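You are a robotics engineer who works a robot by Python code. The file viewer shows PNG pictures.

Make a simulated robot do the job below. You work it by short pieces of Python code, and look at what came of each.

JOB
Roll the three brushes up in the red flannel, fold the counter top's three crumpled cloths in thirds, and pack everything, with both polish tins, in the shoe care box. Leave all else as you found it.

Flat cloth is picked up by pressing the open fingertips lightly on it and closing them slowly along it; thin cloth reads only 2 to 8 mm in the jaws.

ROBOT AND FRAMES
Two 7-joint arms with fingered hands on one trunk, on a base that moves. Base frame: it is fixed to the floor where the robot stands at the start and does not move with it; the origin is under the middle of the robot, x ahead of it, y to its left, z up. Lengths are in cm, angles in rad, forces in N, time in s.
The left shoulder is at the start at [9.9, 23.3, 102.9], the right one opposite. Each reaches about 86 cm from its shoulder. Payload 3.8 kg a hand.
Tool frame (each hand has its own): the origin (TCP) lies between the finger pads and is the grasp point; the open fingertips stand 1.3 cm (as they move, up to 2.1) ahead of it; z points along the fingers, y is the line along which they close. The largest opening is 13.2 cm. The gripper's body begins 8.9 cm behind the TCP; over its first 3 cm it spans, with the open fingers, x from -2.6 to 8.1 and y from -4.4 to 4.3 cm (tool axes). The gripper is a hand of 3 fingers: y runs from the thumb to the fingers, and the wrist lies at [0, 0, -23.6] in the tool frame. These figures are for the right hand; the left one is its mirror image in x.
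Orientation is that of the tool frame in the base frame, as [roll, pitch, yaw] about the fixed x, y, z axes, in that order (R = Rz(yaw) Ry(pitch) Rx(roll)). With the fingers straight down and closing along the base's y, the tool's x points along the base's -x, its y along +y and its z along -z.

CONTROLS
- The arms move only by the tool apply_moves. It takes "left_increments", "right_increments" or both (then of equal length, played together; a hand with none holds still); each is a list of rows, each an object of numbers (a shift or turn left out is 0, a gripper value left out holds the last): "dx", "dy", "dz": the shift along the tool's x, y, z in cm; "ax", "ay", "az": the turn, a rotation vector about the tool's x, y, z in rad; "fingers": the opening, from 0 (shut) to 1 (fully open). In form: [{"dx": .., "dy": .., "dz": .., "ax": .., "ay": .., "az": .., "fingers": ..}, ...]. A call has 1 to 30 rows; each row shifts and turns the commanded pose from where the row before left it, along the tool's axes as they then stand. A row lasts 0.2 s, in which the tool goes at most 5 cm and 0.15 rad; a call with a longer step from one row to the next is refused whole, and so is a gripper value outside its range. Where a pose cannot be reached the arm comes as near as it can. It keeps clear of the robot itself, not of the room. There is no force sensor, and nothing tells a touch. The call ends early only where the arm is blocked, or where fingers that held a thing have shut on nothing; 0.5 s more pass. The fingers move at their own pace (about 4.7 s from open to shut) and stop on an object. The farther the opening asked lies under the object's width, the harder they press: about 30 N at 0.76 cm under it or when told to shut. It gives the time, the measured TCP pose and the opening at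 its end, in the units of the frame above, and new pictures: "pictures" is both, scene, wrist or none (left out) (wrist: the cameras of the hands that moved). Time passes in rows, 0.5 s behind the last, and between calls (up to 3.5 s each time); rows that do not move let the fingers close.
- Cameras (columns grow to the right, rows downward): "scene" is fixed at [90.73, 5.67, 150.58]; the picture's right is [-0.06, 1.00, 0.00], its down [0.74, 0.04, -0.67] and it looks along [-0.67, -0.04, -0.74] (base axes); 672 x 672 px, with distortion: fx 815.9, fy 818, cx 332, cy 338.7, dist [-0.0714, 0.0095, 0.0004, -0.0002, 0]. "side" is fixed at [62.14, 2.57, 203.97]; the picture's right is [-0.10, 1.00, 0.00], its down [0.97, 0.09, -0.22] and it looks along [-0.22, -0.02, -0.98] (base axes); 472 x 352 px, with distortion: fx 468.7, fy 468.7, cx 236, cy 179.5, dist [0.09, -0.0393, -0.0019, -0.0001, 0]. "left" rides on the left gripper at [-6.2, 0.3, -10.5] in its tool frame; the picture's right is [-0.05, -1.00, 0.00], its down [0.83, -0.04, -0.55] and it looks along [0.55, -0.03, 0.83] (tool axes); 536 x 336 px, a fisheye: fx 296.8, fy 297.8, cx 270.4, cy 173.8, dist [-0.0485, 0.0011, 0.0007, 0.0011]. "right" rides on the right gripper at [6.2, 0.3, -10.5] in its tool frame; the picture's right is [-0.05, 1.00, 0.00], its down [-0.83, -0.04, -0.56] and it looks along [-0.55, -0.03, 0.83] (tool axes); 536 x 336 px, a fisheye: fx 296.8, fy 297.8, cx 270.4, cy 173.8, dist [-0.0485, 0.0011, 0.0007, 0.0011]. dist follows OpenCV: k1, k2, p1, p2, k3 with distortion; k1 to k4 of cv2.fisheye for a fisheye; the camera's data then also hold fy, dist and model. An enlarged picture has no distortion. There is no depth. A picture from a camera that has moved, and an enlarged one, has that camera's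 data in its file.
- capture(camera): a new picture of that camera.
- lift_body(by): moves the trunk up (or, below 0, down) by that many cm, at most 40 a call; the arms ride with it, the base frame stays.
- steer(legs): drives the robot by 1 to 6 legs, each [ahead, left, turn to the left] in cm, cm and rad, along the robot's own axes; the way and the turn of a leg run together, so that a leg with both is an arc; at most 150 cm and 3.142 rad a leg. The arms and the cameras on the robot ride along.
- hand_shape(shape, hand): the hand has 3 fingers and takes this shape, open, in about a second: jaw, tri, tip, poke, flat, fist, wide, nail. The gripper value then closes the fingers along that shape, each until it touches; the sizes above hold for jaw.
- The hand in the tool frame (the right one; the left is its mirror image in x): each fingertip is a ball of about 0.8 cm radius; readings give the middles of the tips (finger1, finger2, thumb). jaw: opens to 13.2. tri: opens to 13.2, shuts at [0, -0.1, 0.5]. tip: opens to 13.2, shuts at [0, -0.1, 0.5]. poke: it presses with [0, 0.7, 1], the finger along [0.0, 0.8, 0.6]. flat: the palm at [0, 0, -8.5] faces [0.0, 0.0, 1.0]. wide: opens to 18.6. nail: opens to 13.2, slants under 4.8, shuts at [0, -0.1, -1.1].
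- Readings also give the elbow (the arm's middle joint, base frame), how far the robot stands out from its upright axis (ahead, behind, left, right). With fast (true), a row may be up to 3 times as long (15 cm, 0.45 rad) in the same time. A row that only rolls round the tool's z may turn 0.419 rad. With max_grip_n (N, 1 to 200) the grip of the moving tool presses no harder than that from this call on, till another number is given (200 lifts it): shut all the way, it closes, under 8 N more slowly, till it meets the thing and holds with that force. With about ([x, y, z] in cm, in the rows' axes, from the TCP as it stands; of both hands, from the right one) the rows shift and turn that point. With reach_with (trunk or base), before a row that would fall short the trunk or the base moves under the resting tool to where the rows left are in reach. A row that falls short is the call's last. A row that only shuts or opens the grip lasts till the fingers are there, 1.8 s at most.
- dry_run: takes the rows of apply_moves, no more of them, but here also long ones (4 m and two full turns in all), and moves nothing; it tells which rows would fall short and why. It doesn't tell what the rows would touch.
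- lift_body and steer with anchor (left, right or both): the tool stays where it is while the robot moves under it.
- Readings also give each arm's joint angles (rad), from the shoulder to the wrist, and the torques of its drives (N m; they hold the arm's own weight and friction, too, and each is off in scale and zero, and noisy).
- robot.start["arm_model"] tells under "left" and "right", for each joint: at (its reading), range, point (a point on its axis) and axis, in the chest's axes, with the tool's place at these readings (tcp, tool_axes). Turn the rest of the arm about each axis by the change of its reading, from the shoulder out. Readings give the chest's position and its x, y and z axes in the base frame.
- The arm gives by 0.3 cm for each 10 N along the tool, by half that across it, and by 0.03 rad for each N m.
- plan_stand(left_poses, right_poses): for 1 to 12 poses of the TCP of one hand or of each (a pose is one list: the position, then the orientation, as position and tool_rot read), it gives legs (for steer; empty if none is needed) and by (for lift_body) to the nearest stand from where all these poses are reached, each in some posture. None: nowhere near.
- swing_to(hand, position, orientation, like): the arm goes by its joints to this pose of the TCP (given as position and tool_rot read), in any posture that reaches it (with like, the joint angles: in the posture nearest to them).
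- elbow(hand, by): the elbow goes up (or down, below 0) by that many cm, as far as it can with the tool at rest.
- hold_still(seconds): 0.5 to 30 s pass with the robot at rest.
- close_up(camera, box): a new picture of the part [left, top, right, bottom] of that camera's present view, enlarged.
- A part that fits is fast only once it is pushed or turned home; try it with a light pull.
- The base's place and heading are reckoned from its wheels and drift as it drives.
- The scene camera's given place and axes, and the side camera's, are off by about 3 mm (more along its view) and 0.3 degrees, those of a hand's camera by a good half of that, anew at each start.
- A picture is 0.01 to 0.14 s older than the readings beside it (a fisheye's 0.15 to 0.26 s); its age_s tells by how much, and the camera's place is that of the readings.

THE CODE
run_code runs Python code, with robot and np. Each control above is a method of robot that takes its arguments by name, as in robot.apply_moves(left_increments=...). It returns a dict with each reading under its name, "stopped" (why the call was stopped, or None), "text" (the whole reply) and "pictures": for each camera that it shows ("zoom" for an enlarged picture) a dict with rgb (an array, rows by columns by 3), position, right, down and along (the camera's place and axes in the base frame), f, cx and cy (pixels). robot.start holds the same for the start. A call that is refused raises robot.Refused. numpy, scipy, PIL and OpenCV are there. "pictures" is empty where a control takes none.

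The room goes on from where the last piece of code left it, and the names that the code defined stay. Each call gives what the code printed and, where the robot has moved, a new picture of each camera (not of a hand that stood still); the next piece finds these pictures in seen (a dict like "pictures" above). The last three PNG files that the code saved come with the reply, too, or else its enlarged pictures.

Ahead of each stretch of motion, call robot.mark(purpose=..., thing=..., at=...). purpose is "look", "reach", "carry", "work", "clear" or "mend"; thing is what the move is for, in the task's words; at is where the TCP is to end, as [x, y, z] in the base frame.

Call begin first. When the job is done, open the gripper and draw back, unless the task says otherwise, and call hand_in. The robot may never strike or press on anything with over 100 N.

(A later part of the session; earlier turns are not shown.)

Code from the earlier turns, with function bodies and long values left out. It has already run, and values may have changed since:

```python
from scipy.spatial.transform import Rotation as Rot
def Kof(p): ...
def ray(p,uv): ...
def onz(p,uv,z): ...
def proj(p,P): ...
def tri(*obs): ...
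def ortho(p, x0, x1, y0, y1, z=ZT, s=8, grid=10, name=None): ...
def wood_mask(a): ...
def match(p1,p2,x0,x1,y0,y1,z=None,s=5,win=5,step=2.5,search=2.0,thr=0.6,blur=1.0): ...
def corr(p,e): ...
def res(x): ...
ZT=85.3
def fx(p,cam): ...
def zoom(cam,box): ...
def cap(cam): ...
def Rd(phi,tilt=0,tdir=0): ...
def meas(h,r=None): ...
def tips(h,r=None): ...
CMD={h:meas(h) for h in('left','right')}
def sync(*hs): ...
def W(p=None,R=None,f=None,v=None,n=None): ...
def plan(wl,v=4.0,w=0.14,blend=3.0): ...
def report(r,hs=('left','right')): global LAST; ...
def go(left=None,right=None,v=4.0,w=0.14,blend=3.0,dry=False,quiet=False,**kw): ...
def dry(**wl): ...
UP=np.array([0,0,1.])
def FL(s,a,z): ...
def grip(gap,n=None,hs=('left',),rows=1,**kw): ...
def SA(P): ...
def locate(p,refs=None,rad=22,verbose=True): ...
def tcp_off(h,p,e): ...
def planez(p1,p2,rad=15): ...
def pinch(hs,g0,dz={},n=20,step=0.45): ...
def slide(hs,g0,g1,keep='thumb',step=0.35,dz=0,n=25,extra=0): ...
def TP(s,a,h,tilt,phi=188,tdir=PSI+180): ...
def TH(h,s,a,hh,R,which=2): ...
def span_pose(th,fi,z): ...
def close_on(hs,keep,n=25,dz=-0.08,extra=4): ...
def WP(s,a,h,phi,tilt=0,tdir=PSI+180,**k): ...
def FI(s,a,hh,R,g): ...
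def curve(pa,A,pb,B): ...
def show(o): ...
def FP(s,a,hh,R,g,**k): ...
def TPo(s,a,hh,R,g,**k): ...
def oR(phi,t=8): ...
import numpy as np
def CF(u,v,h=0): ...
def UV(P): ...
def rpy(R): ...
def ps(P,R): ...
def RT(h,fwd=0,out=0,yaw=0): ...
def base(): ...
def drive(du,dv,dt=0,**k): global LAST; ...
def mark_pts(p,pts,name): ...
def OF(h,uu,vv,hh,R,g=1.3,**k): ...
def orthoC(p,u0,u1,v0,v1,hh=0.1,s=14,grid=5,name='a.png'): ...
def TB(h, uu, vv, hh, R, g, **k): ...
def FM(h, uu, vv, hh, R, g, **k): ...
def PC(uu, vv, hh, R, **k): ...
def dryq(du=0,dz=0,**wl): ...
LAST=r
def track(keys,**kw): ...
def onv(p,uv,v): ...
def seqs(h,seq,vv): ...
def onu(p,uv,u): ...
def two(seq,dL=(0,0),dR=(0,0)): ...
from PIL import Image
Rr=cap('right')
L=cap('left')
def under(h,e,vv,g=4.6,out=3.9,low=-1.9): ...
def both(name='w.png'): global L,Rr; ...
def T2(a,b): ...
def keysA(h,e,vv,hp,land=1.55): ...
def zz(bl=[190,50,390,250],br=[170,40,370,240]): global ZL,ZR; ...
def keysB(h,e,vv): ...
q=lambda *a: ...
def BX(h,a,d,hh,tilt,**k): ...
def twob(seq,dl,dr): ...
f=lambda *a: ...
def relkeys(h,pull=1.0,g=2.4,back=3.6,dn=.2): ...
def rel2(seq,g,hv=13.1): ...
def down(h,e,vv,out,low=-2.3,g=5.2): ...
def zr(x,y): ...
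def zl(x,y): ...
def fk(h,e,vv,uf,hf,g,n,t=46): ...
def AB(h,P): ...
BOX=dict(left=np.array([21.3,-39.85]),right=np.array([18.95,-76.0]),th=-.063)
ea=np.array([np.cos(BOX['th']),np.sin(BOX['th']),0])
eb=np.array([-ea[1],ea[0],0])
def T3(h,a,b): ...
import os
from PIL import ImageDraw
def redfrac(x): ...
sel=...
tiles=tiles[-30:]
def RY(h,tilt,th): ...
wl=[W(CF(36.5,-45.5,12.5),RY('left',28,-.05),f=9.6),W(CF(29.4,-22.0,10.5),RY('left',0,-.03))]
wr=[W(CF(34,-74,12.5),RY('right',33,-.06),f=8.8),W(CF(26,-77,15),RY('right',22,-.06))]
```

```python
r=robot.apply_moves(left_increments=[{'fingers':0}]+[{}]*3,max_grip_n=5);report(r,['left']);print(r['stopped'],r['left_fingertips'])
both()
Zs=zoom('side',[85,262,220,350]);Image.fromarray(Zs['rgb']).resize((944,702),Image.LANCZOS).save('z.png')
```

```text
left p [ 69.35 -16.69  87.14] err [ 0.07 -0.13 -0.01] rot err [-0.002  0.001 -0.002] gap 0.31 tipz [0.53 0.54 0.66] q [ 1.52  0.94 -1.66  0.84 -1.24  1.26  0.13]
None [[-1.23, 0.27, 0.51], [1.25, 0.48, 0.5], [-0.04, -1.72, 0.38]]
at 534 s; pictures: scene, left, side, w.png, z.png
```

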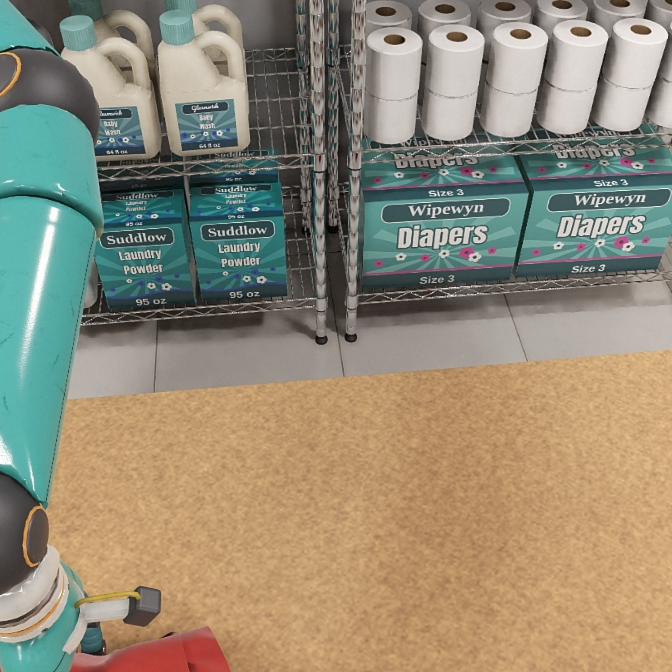

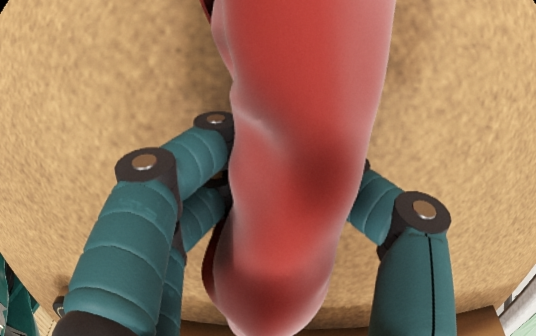

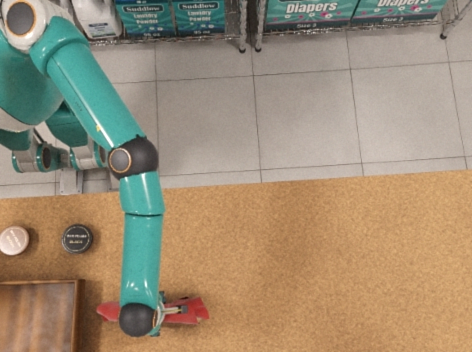

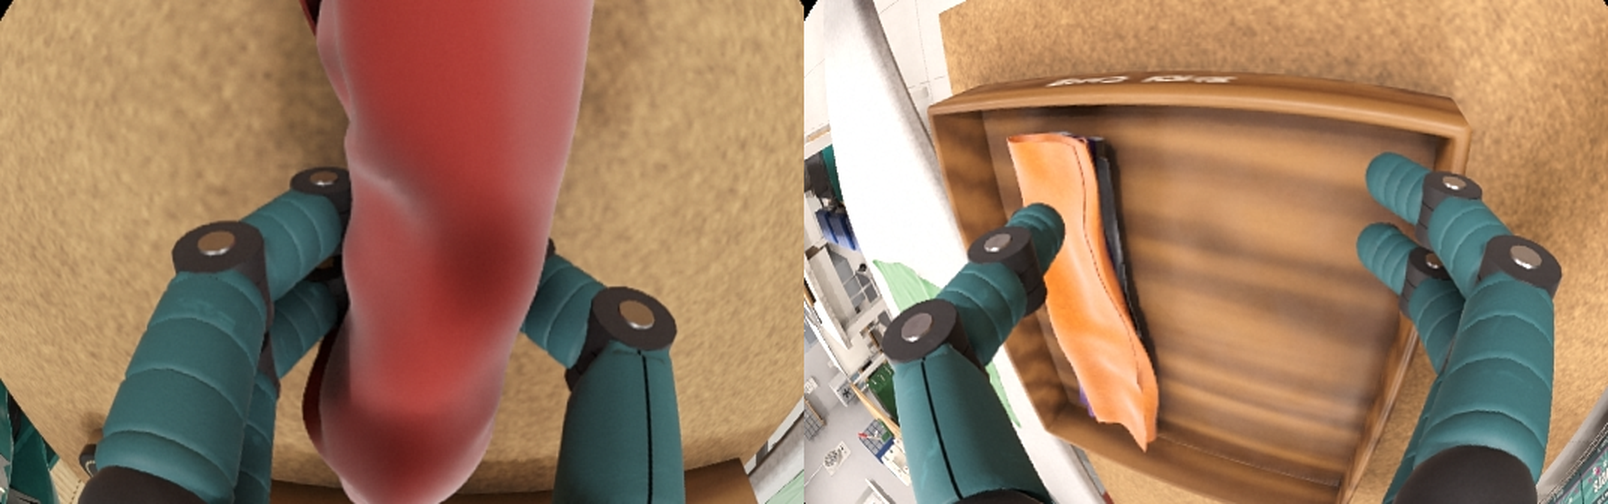

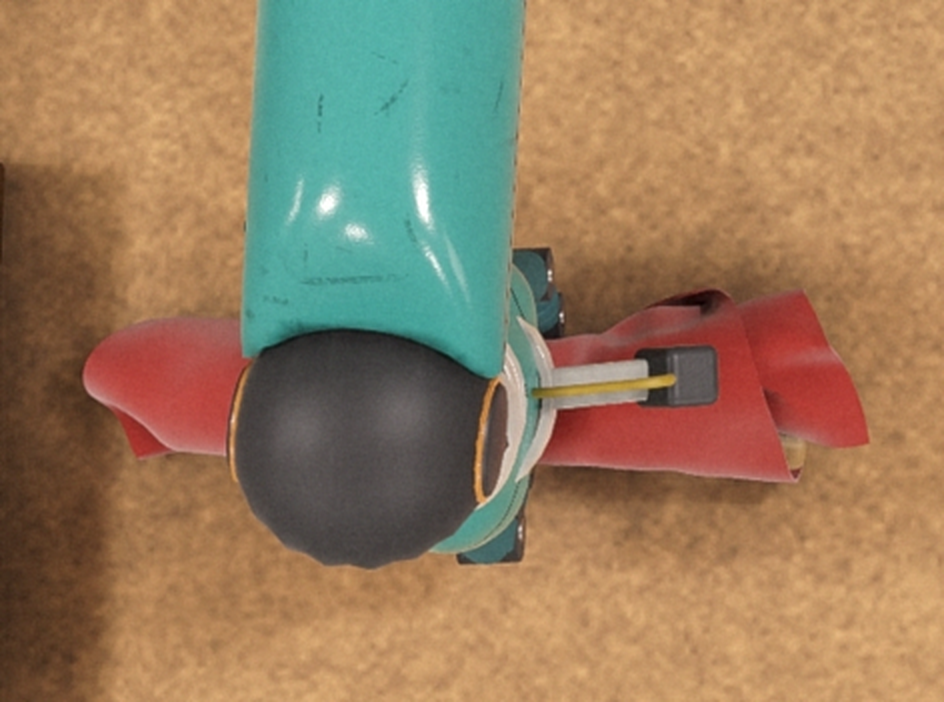

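```python
robot.mark(purpose='carry',thing='flannel roll with the brushes',at=CF(32,-55,2.8).tolist())
r=go(left=[W(CF(29.7,-21.3,4.5),RY('left',0,-.04),v=.6),W(CF(29.7,-21.3,11.5),RY('left',0,-.04),v=1.1)],v=1.1)
print(r['left_fingertips'])
both()
Zs=zoom('side',[85,262,220,350]);Zc=zoom('scene',[0,420,252,672])
Image.fromarray(np.hstack([np.array(Image.fromarray(Zs['rgb']).resize((904,672),Image.LANCZOS)),Zc['rgb']])).save('z.png')
```

```text
left p [ 69.36 -16.67  96.73] err [ 0.08 -0.11 -0.07] rot err [-0.002  0.001 -0.002] gap 0.28 tipz [10.12 10.13 10.25] q [ 1.66  1.02 -1.64  0.9  -1.24  1.42  0.15]
[[-1.23, 0.27, 0.51], [1.25, 0.48, 0.5], [-0.04, -1.72, 0.38]]
at 536 s; pictures: scene, left, side, w.png, z.png
```

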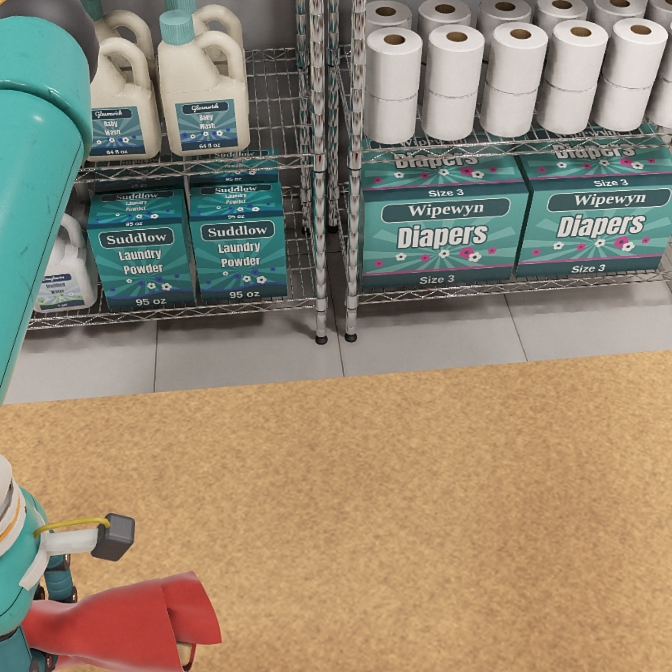

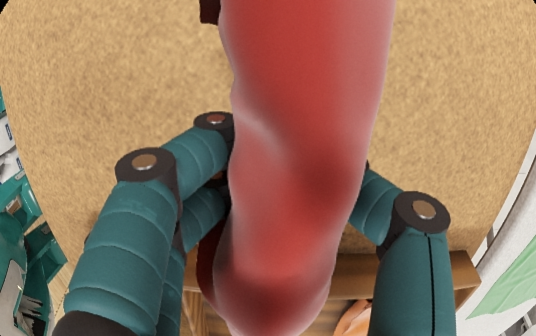

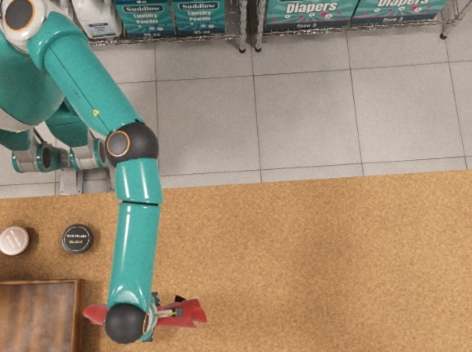

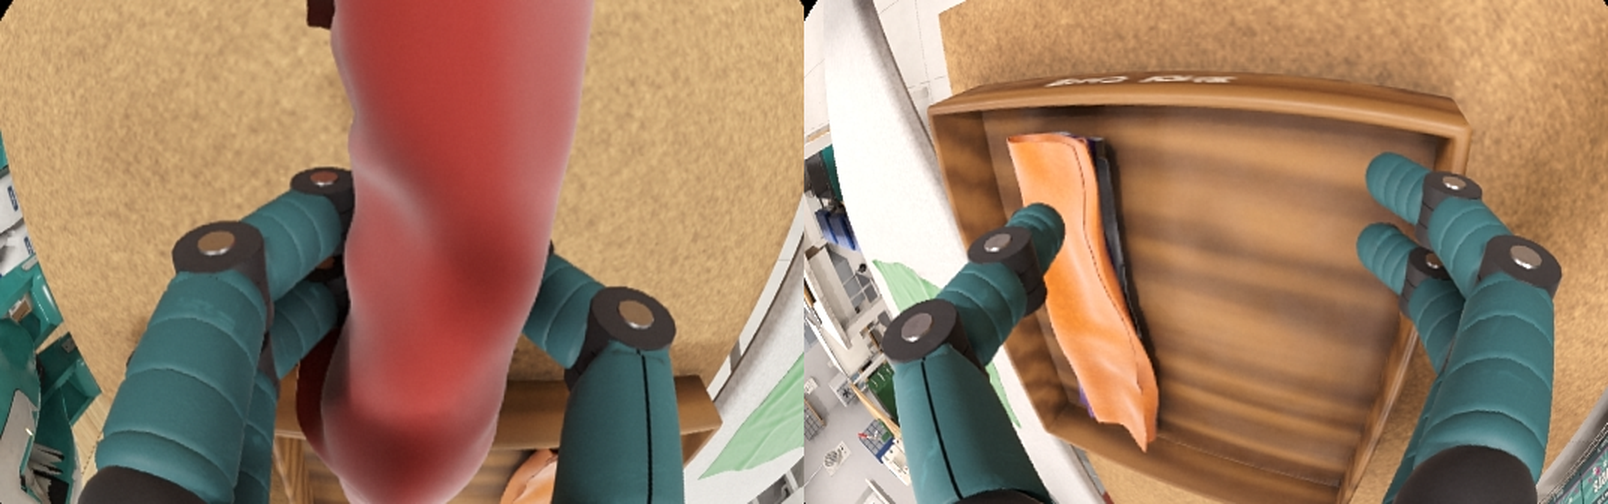

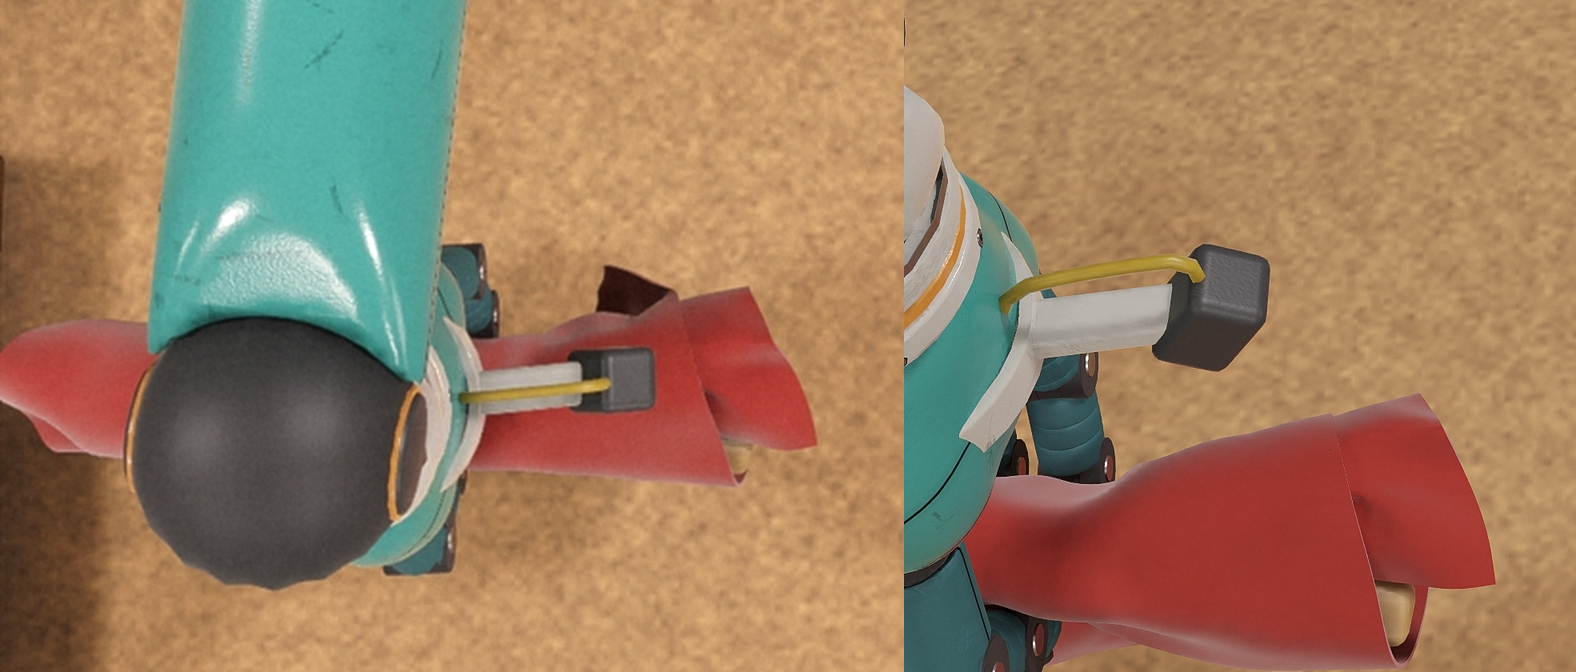

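```python
def BT(h,a,d,hh,tilt,**k):
    th=BOX['th'];p=BOX[h]+a*ea[:2]+(-d if h=='left' else d)*eb[:2]
    return W(CF(p[0],p[1],hh),RY(h,tilt,th),**k)
wl=[W(CF(30.5,-25,14.2),RY('left',0,-.045)),BT('left',14,8,14.2,4),BT('left',16.5,15.5,12.0,7)]
ok=dryq(left=wl+[BT('left',16.5,15.5,8.5,7),BT('left',11.5,15.5,2.8,0)])
if ok:
    r=go(left=wl,v=1.7,blend=3)
    print(r['left_fingertips']);both()
    ZR=zoom('right',[150,136,350,336]);Image.fromarray(ZR['rgb']).resize((900,900),Image.LANCZOS).save('z.png')
```

```text
['left hand would fall short: row 3, 4, 5 (row 3: the arm is stretched; short by 5.2 cm and 0.035 rad; the last pose is in reach with the trunk moved by -10.0 cm; with reac']
at 536 s; pictures: scene, side
```

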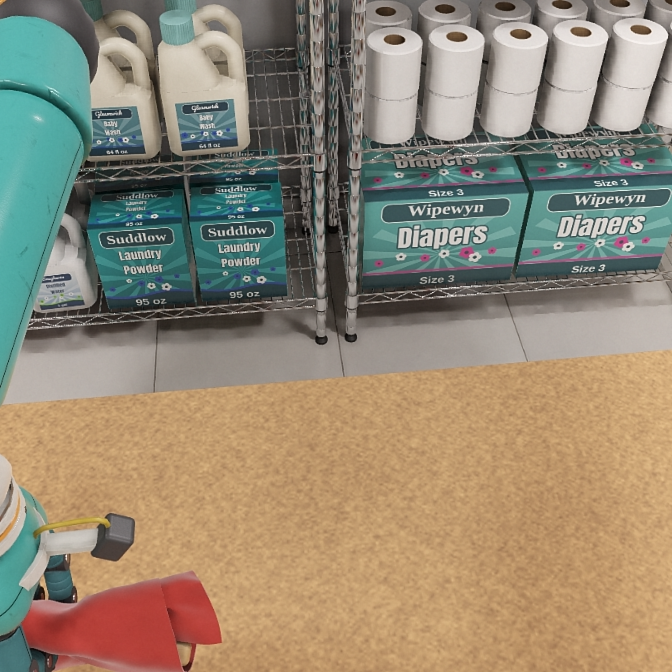

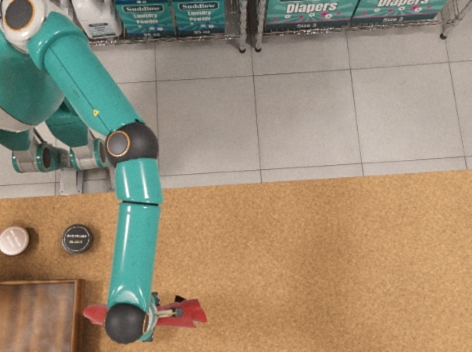

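```python
def dtxt(h,ws):
    p,R=CMD[h];rr=[]
    for q_ in ws:
        rr.append(dict(zip(('dx','dy','dz','ax','ay','az'),map(float,np.r_[R.T@(q_['p']-p),Rot.from_matrix(R.T@q_['R']).as_rotvec()]))));p,R=q_['p'],q_['R']
    t=robot.dry_run(**{h+'_increments':rr})['text'];print([l for l in t.split('\n') if 'fingertips' not in l])
dtxt('left',[BT('left',16.5,15.5,12,7)]);dtxt('left',[BT('left',16.5,15.5,8.5,3)]);dtxt('left',[BT('left',11.5,15.5,2.8,0)])
def pose(w): return list(map(float,np.r_[w['p'],Rot.from_matrix(w['R']).as_euler('xyz')]))
print(robot.plan_stand(left_poses=[pose(w) for w in [W(*CMD['left']),BT('left',16.5,15.5,12,7),BT('left',16.5,15.5,8.5,3),BT('left',11.5,15.5,2.8,0)]])['text'])
print(LAST['trunk travel left (down, up)'],UV(LAST['chest position']),LAST['chest axes'],robot.start['chest position'],robot.start['chest axes'],robot.start['stands out'])
```

```text
['left hand would fall short: row 1 (row 1: the arm is stretched; short by 4.5 cm and 0.017 rad; the last pose is in reach with the trunk moved by -5.0 cm; with reach_with the robot looks for a place from which the rows are in reach)']
['left hand would fall short: row 1 (row 1: the arm is stretched; short by 8.4 cm and 0.0 rad; the last pose is in reach with the trunk moved by -5.0 cm; with reach_with the robot looks for a place from which the rows are in reach)']
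['left hand would fall short: row 1 (row 1: the arm is stretched; short by 0.9 cm and 0.0 rad; the last pose is in reach with the trunk moved by -10.0 cm; with reach_with the robot looks for a place from which the rows are in reach)']
legs: [[7.5, 0.0, 0.0], [0.0, 0.0, -0.262]]
by: -10.0
[-47.9, 0.3] [-31.44 -59.37  32.86] [[0.9811, 0.1381, -0.1354], [-0.1394, 0.9902, 0.0], [0.1341, 0.0189, 0.9908]] [5.23, -0.01, 101.82] [[0.8535, 0.0, -0.5211], [0.0, 1.0, 0.0], [0.5211, 0.0, 0.8535]] [56.0, 28.0, 51.0, 51.0]
at 536 s; pictures: scene, side
```

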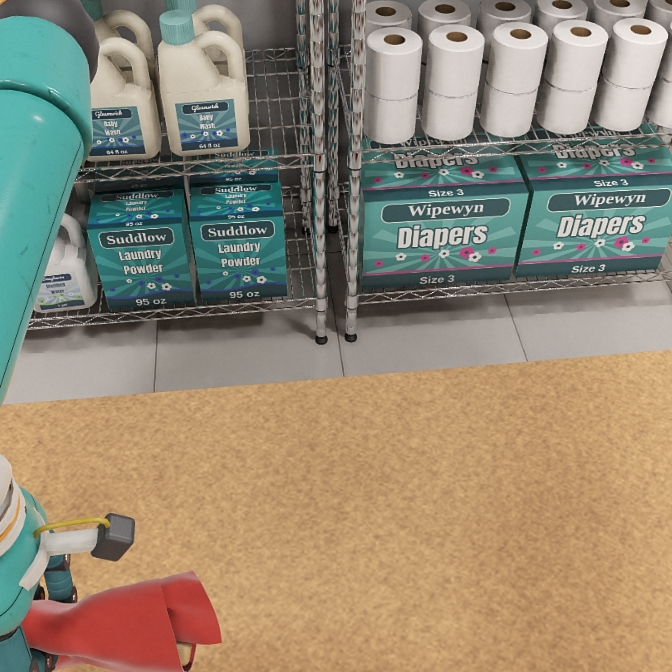

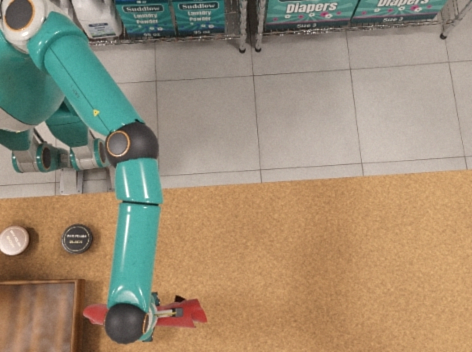

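```python
old={h:CMD[h] for h in CMD}
r=robot.lift_body(by=-10,anchor='both');LAST=r;sync()
print(r['stopped'],r['text'][:200]);print({h:(UV(CMD[h][0]).tolist(),Rot.from_matrix(old[h][1].T@CMD[h][1]).magnitude()) for h in CMD},UV(r['chest position']),r['left_fingertips'],base())
ok=dryq(left=wl+[BT('left',16.5,15.5,8.5,5),BT('left',11.5,15.5,2.8,0)])
```

```text
None clock: 538.6
left_position: [69.39, -16.64, 96.88]
left_tool_rot: [3.142, -0.002, -1.462]
left_finger_gap: 0.28
left_shape: jaw
left_fingertips: [[-1.23, 0.27, 0.51], [1.25, 0.48, 0.5], [-0.04, -1.72,
{'left': ([29.79, -21.4, 11.58], 0.003798267957245802), 'right': ([26.06, -77.13, 15.13], 0.004212585465745279)} [-25.92 -59.42  22.55] [[-1.23, 0.27, 0.51], [1.25, 0.48, 0.5], [-0.04, -1.72, 0.38]] [-2.993e+01 -5.937e+01 -1.000e-02]
ok
at 539 s; pictures: scene, side
```

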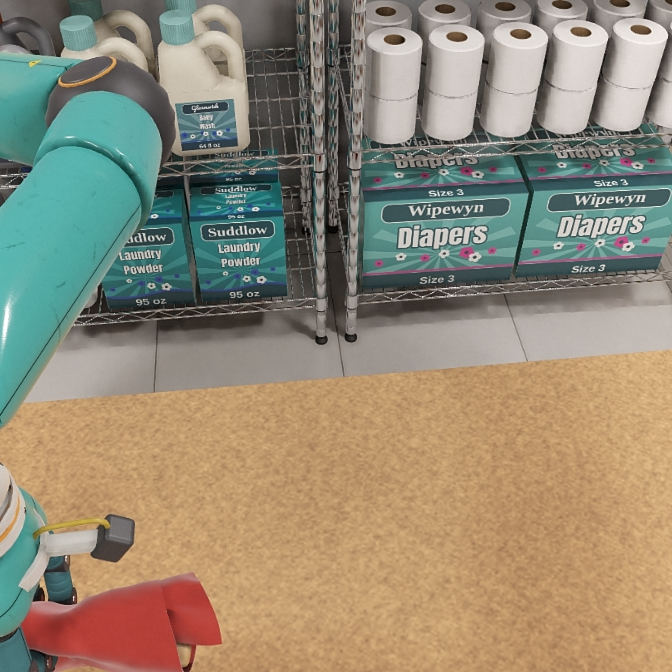

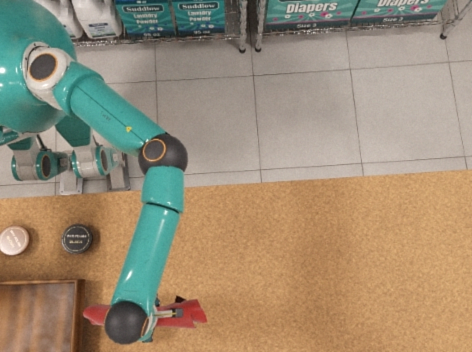

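```python
wl=[W(CF(30.5,-25,14.2),RY('left',0,-.045)),BT('left',14,8,14.2,2),BT('left',16,15.5,12.0,4)]
if dryq(left=wl+[BT('left',16,15.5,8.5,3)]):
    r=go(left=wl,v=1.7,blend=3)
    print(r['left_fingertips']);both()
    ZR=zoom('right',[150,100,386,336]);Image.fromarray(ZR['rgb']).resize((1000,1000),Image.LANCZOS).save('z.png')
```

```text
ok
left p [ 81.1  -50.15  97.08] err [-0.    0.03 -0.22] rot err [0.003 0.    0.004] gap 0.28 tipz [10.46 10.44 10.72] q [ 2.27  0.5  -1.51  0.7  -1.32  1.61  0.64]
[[-1.23, 0.27, 0.51], [1.25, 0.48, 0.5], [-0.04, -1.72, 0.38]]
at 544 s; pictures: scene, left, side, w.png, z.png
```

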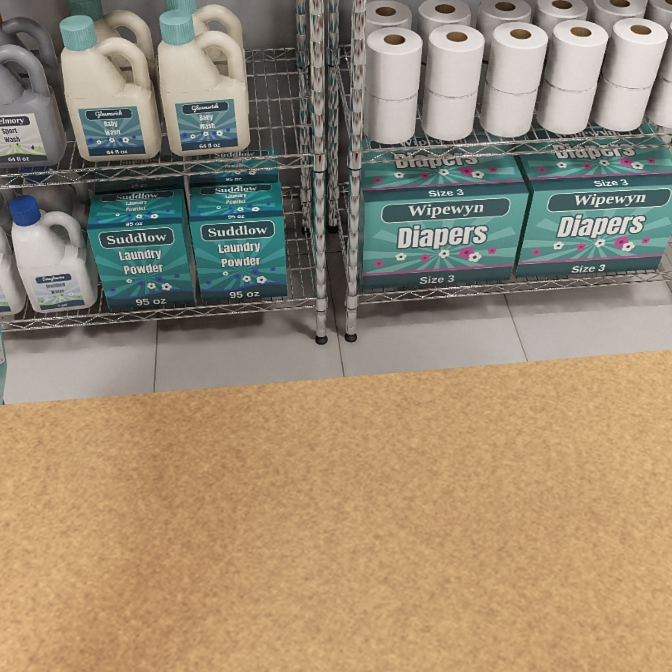

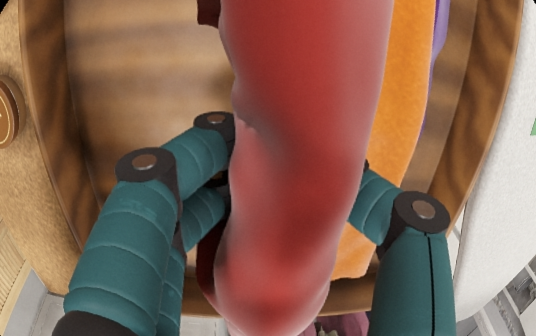

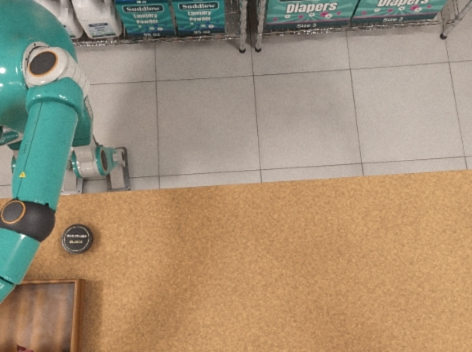

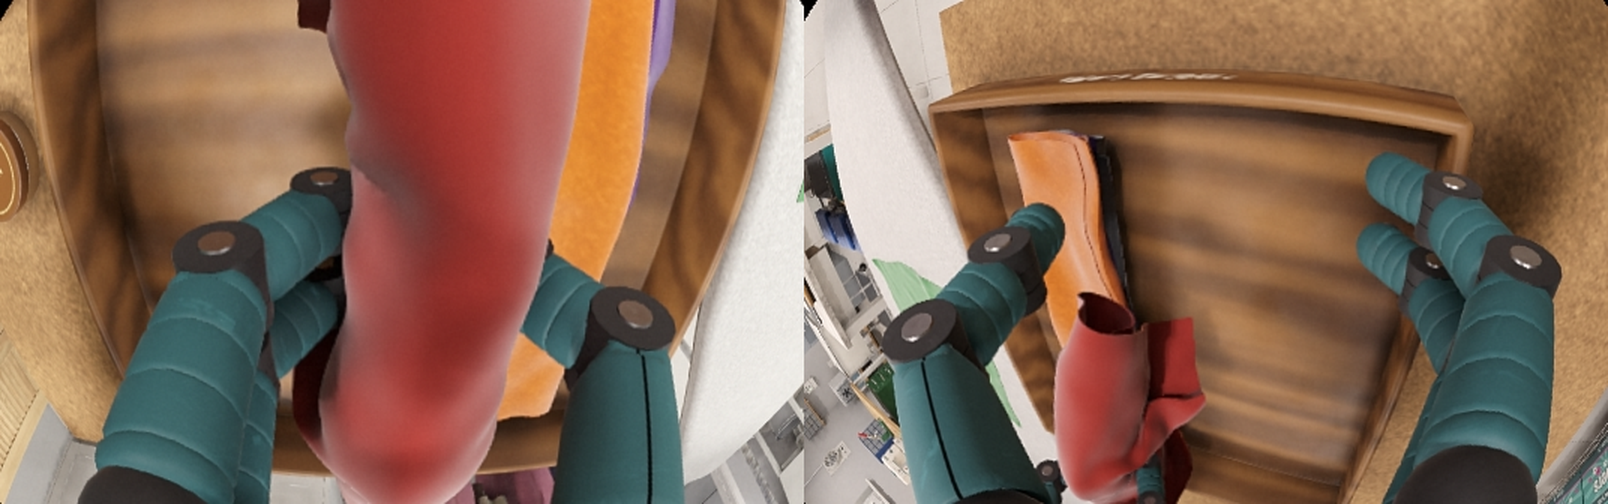

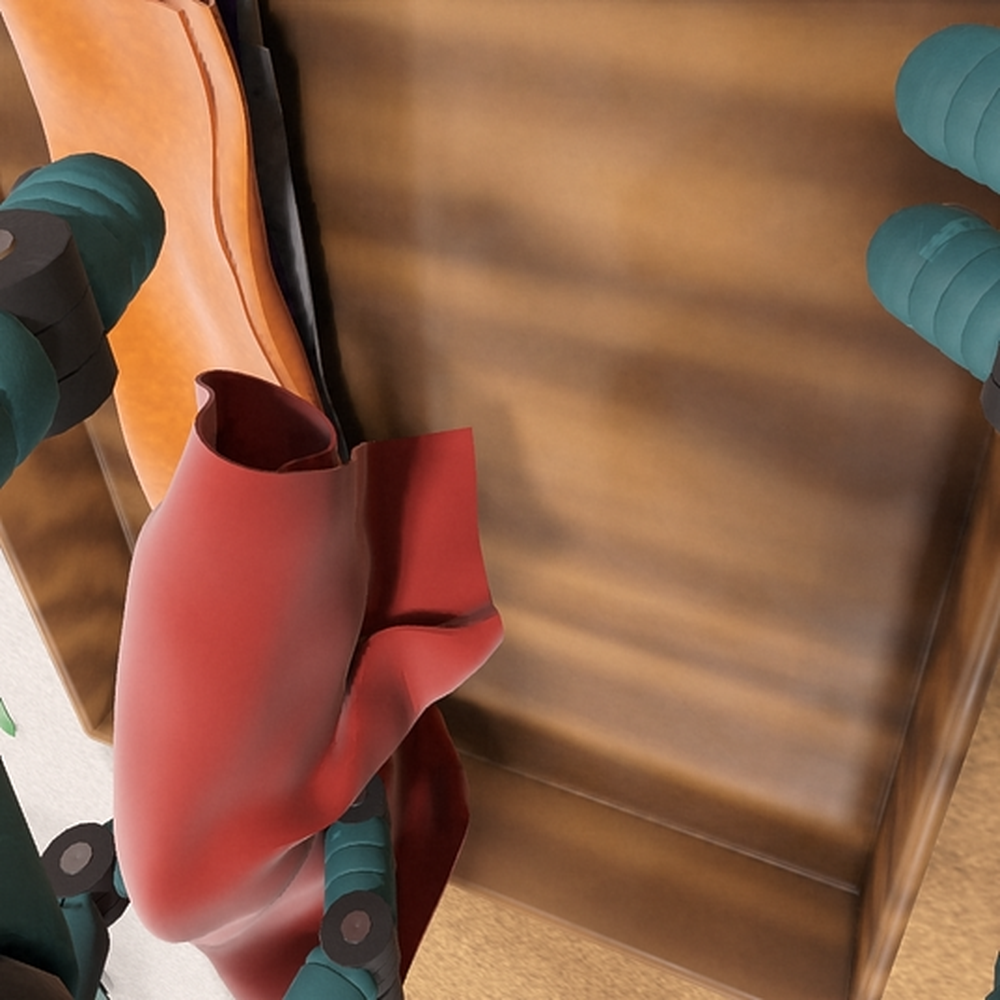

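```python
k3=536/1000
def ABH(h,X): return AB(h,CF(*X))+[float(X[2])]
for nm,px in [('flap corner',(471,428)),('flap pleat',(500,625)),('flap far',(467,810)),('roll end',(205,375)),('roll end2',(335,440))]:
    print(nm,[ABH('right',onv(ZR,[px[0]*k3,px[1]*k3],v_)) for v_ in {'flap corner':(-65,-67,-69),'flap pleat':(-60,-62,-64),'flap far':(-50,-54),'roll end':(-69,-70.5),'roll end2':(-68,-70)}[nm]])
print('left tips',[AB('left',t) +[round(t[2]-ZT,1)] for t in tips('left')],[AB('right',t) for t in tips('left')])
print('L corner',[ABH('left',onv(L,f(300,28),v_)) for v_ in (-50,-50.5)],UV(L['position']), [AB('left',onz(L,f(300,28),ZT+z)) for z in (5,7,9)])
for px in [(262,45),(300,200),(325,400)]: print('pile near edge',AB('right',onz(ZR,[px[0]*k3,px[1]*k3],ZT+1.5)))
print('orange near edge',[AB('right',onz(Rr,f(1158-804,385),ZT+z)) for z in (3,4)])
```

```text
flap corner [[12.81, 11.83, 5.45], [11.71, 9.76, 7.58], [10.61, 7.68, 9.71]]
flap pleat [[11.26, 16.74, 7.76], [10.54, 14.69, 9.23], [9.8, 12.64, 10.69]]
flap far [[12.97, 26.87, 7.95], [11.75, 22.78, 9.97]]
roll end [[17.72, 8.13, 9.58], [16.13, 6.53, 11.19]]
roll end2 [[14.07, 8.9, 9.87], [12.59, 6.81, 11.83]]
left tips [[15.76, 14.24, np.float64(11.3)], [15.56, 16.71, np.float64(11.2)], [17.75, 15.42, np.float64(11.5)]] [[15.83, 21.99], [15.63, 19.51], [17.82, 20.8]]
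L corner [[15.46, 9.19, 25.13], [13.81, 9.8, 14.8]] [ 35.68 -50.14  22.23] [[12.26, 10.37], [12.57, 10.26], [12.89, 10.14]]
pile near edge [20.36, 3.03]
pile near edge [20.03, 7.93]
pile near edge [20.51, 15.99]
orange near edge [[18.17, 23.46], [17.47, 22.06]]
at 544 s; pictures: none, as the robot has not moved
```

```python
wl=[BT('left',16.3,15.5,9.5,22),BT('left',16.3,15.5,7.2,31)]
rest=[BT('left',11.5,15.5,4.6,20),BT('left',8.8,15.5,3.3,10),BT('left',10.3,15.5,2.75,0)]
if dryq(left=wl+rest):
    r=go(left=wl,v=.9,w=.07,blend=1)
    print(r['left_fingertips']);both()
    ZR=zoom('right',[150,100,386,336]);Image.fromarray(ZR['rgb']).resize((1000,1000),Image.LANCZOS).save('z.png')
```

```text
ok
left p [ 81.46 -50.16  92.34] err [ 0.06 -0.   -0.16] rot err [-0.     0.003  0.006] gap 0.28 tipz [5.59 5.61 6.76] q [ 2.25  0.78 -1.66  1.49 -1.76  1.14  1.24]
[[-1.21, 0.17, 0.65], [1.2, 0.29, 0.56], [-0.04, -1.6, 0.35]]
at 546 s; pictures: scene, left, side, w.png, z.png
```

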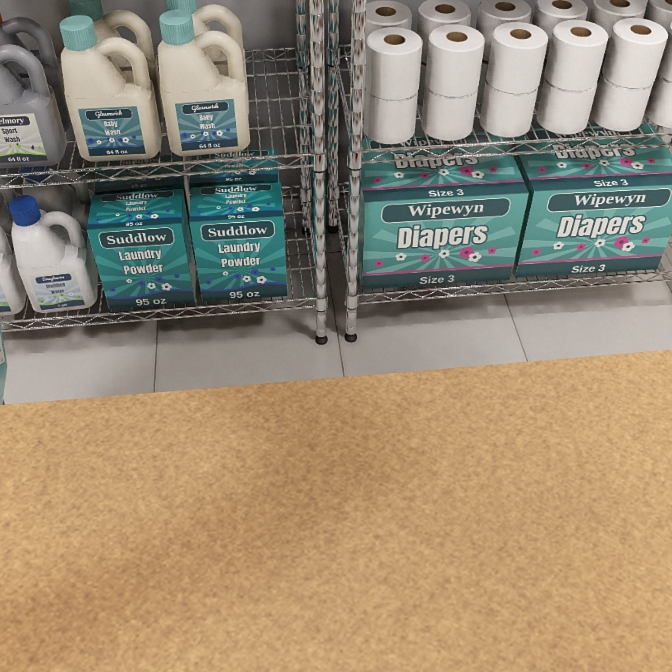

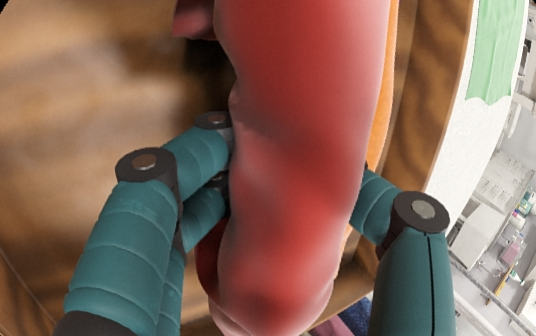

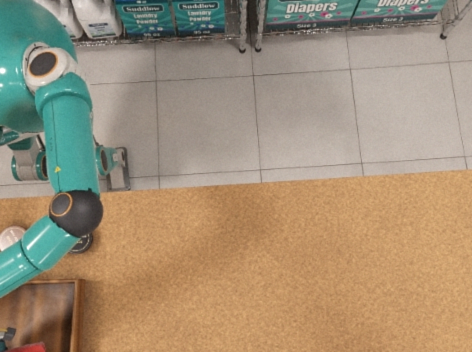

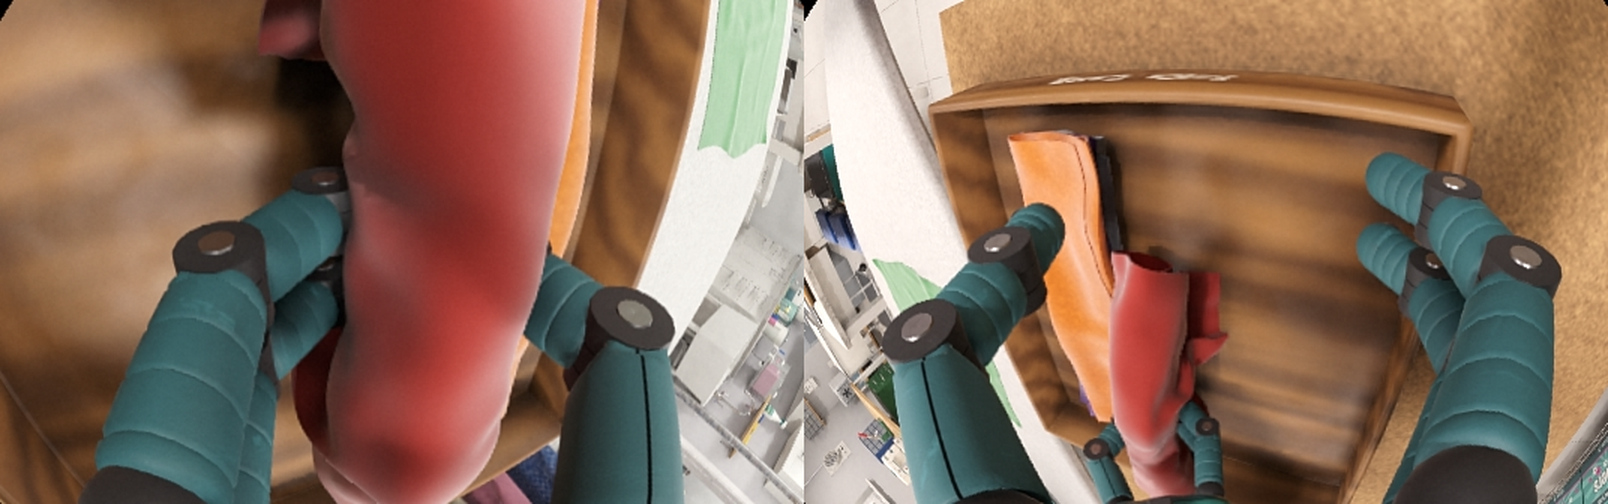

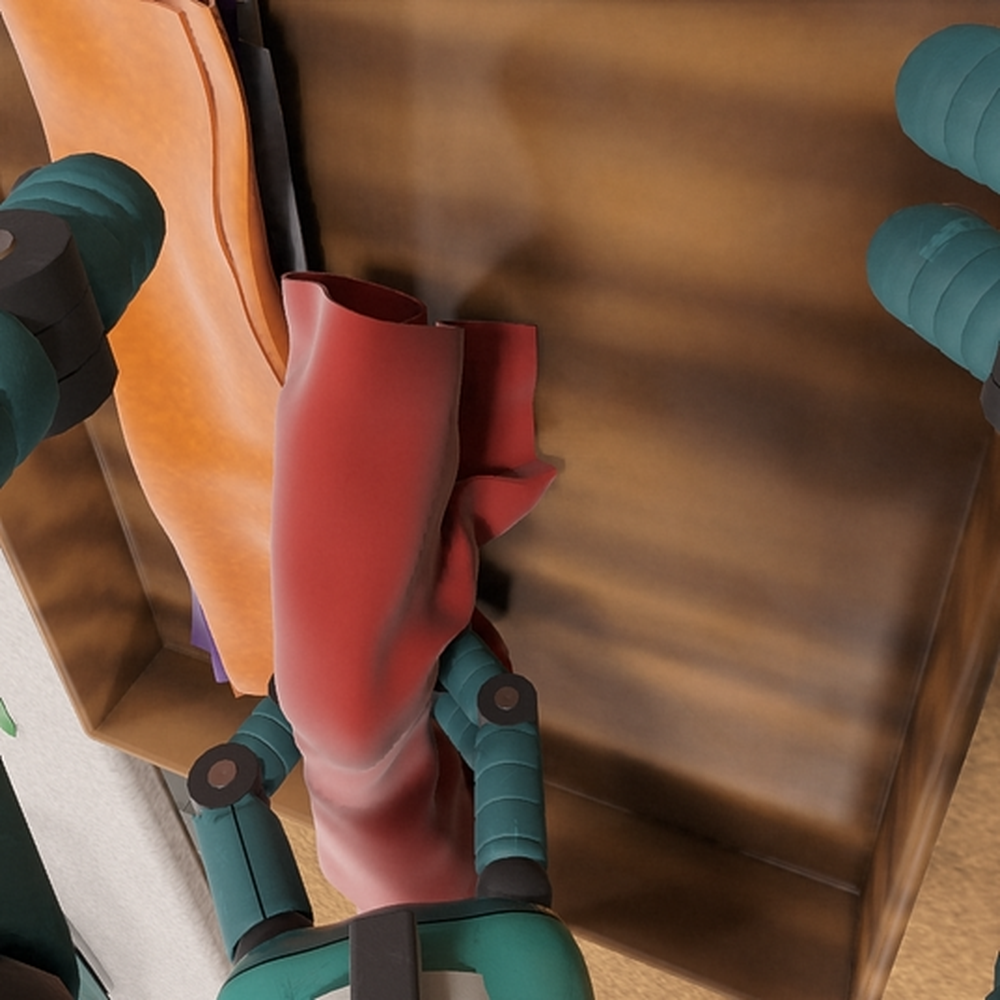

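```python
for px in [(537,326),(557,470)]: print('flap',AB('right',onz(ZR,[px[0]*k3,px[1]*k3],ZT+.9)))
print('L flap',AB('left',onz(L,f(260,52),ZT+1.0)))
r=go(left=[BT('left',12.5,15.5,6.2,28),BT('left',10.0,15.5,4.8,20)],v=.9,w=.07,blend=1)
print(r['left_fingertips']);both()
ZR=zoom('right',[150,100,386,336]);Image.fromarray(ZR['rgb']).resize((1000,1000),Image.LANCZOS).save('z.png')
```

```text
flap [12.59, 11.41]
flap [12.07, 17.23]
L flap [14.06, 11.05]
left p [ 75.14 -50.7   89.92] err [ 0.01  0.02 -0.18] rot err [0.002 0.002 0.004] gap 0.28 tipz [3.15 3.19 4.04] q [ 2.25  0.82 -1.66  1.6  -1.61  1.22  1.25]
[[-1.21, 0.17, 0.65], [1.2, 0.29, 0.56], [-0.04, -1.6, 0.35]]
at 549 s; pictures: scene, left, side, w.png, z.png
```

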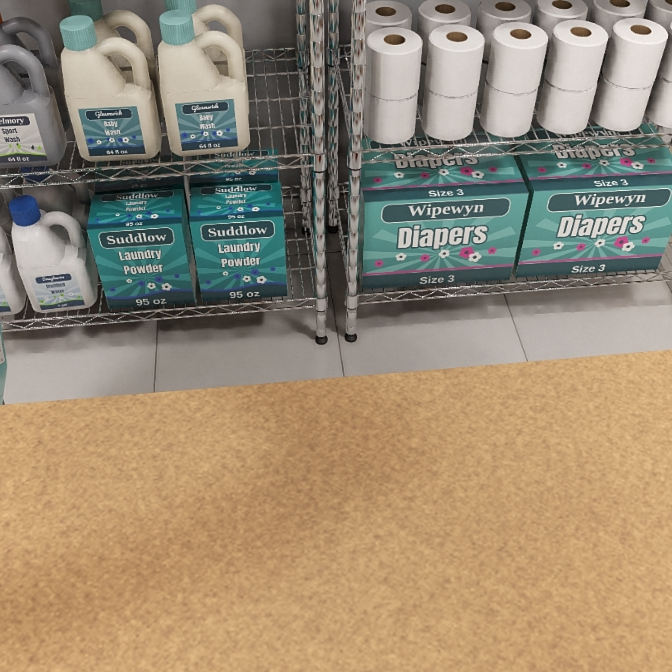

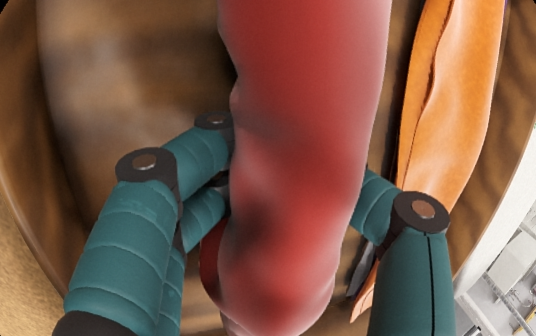

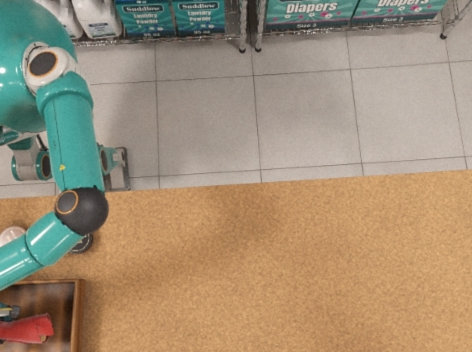

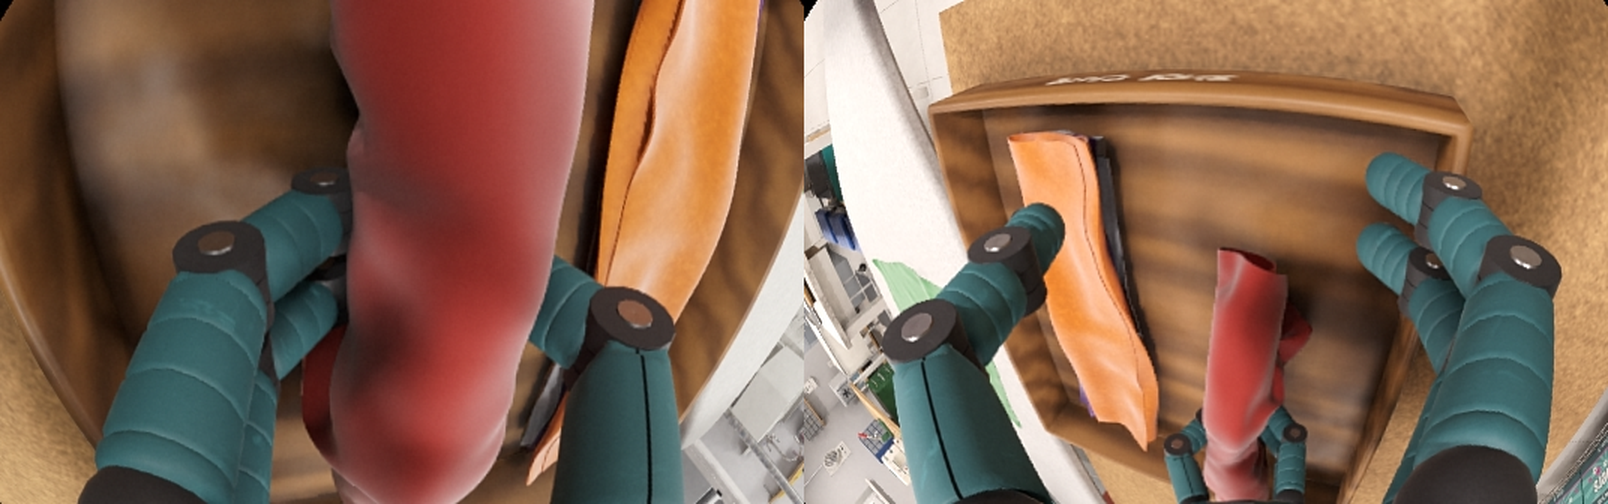

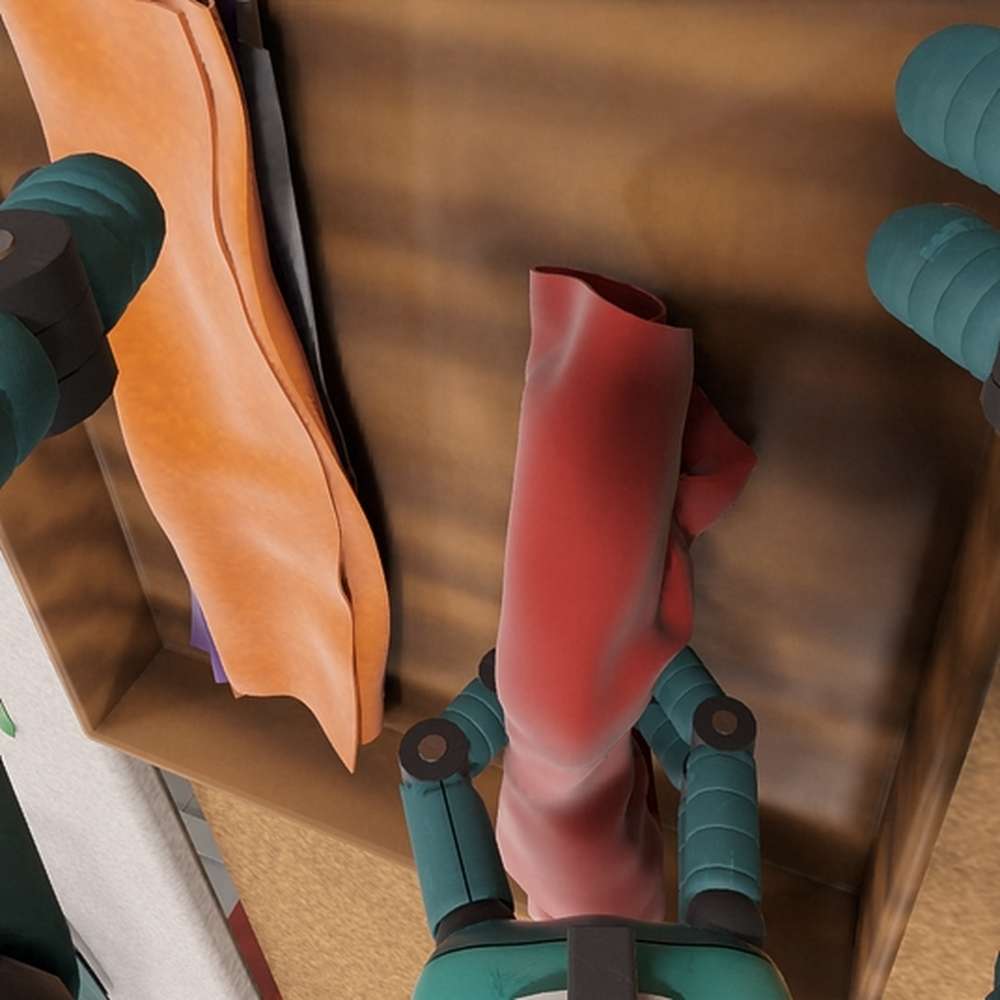

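```python
r=go(left=[BT('left',8.9,15.5,3.4,12),BT('left',10.0,15.5,2.85,0)],v=.6,w=.05,blend=.6)
print(r['left_fingertips'],r['left_joint torques']);both()
ZR=zoom('right',[150,100,386,336]);Zs=zoom('side',[0,262,120,352])
Image.fromarray(np.hstack([np.array(Image.fromarray(ZR['rgb']).resize((800,800),Image.LANCZOS)),np.array(Image.fromarray(Zs['rgb']).resize((1074,800),Image.LANCZOS))])).save('z.png')
```

```text
left p [ 75.15 -50.68  88.03] err [ 0.02  0.04 -0.12] rot err [-0.     0.002  0.002] gap 0.28 tipz [1.28 1.37 1.58] q [ 2.17  0.66 -1.59  1.16 -1.29  1.44  0.89]
[[-1.21, 0.17, 0.65], [1.2, 0.29, 0.56], [-0.04, -1.6, 0.35]] [13.93, 6.77, 2.77, -1.27, -0.03, 0.19, 0.01]
at 551 s; pictures: scene, left, side, w.png, z.png
```

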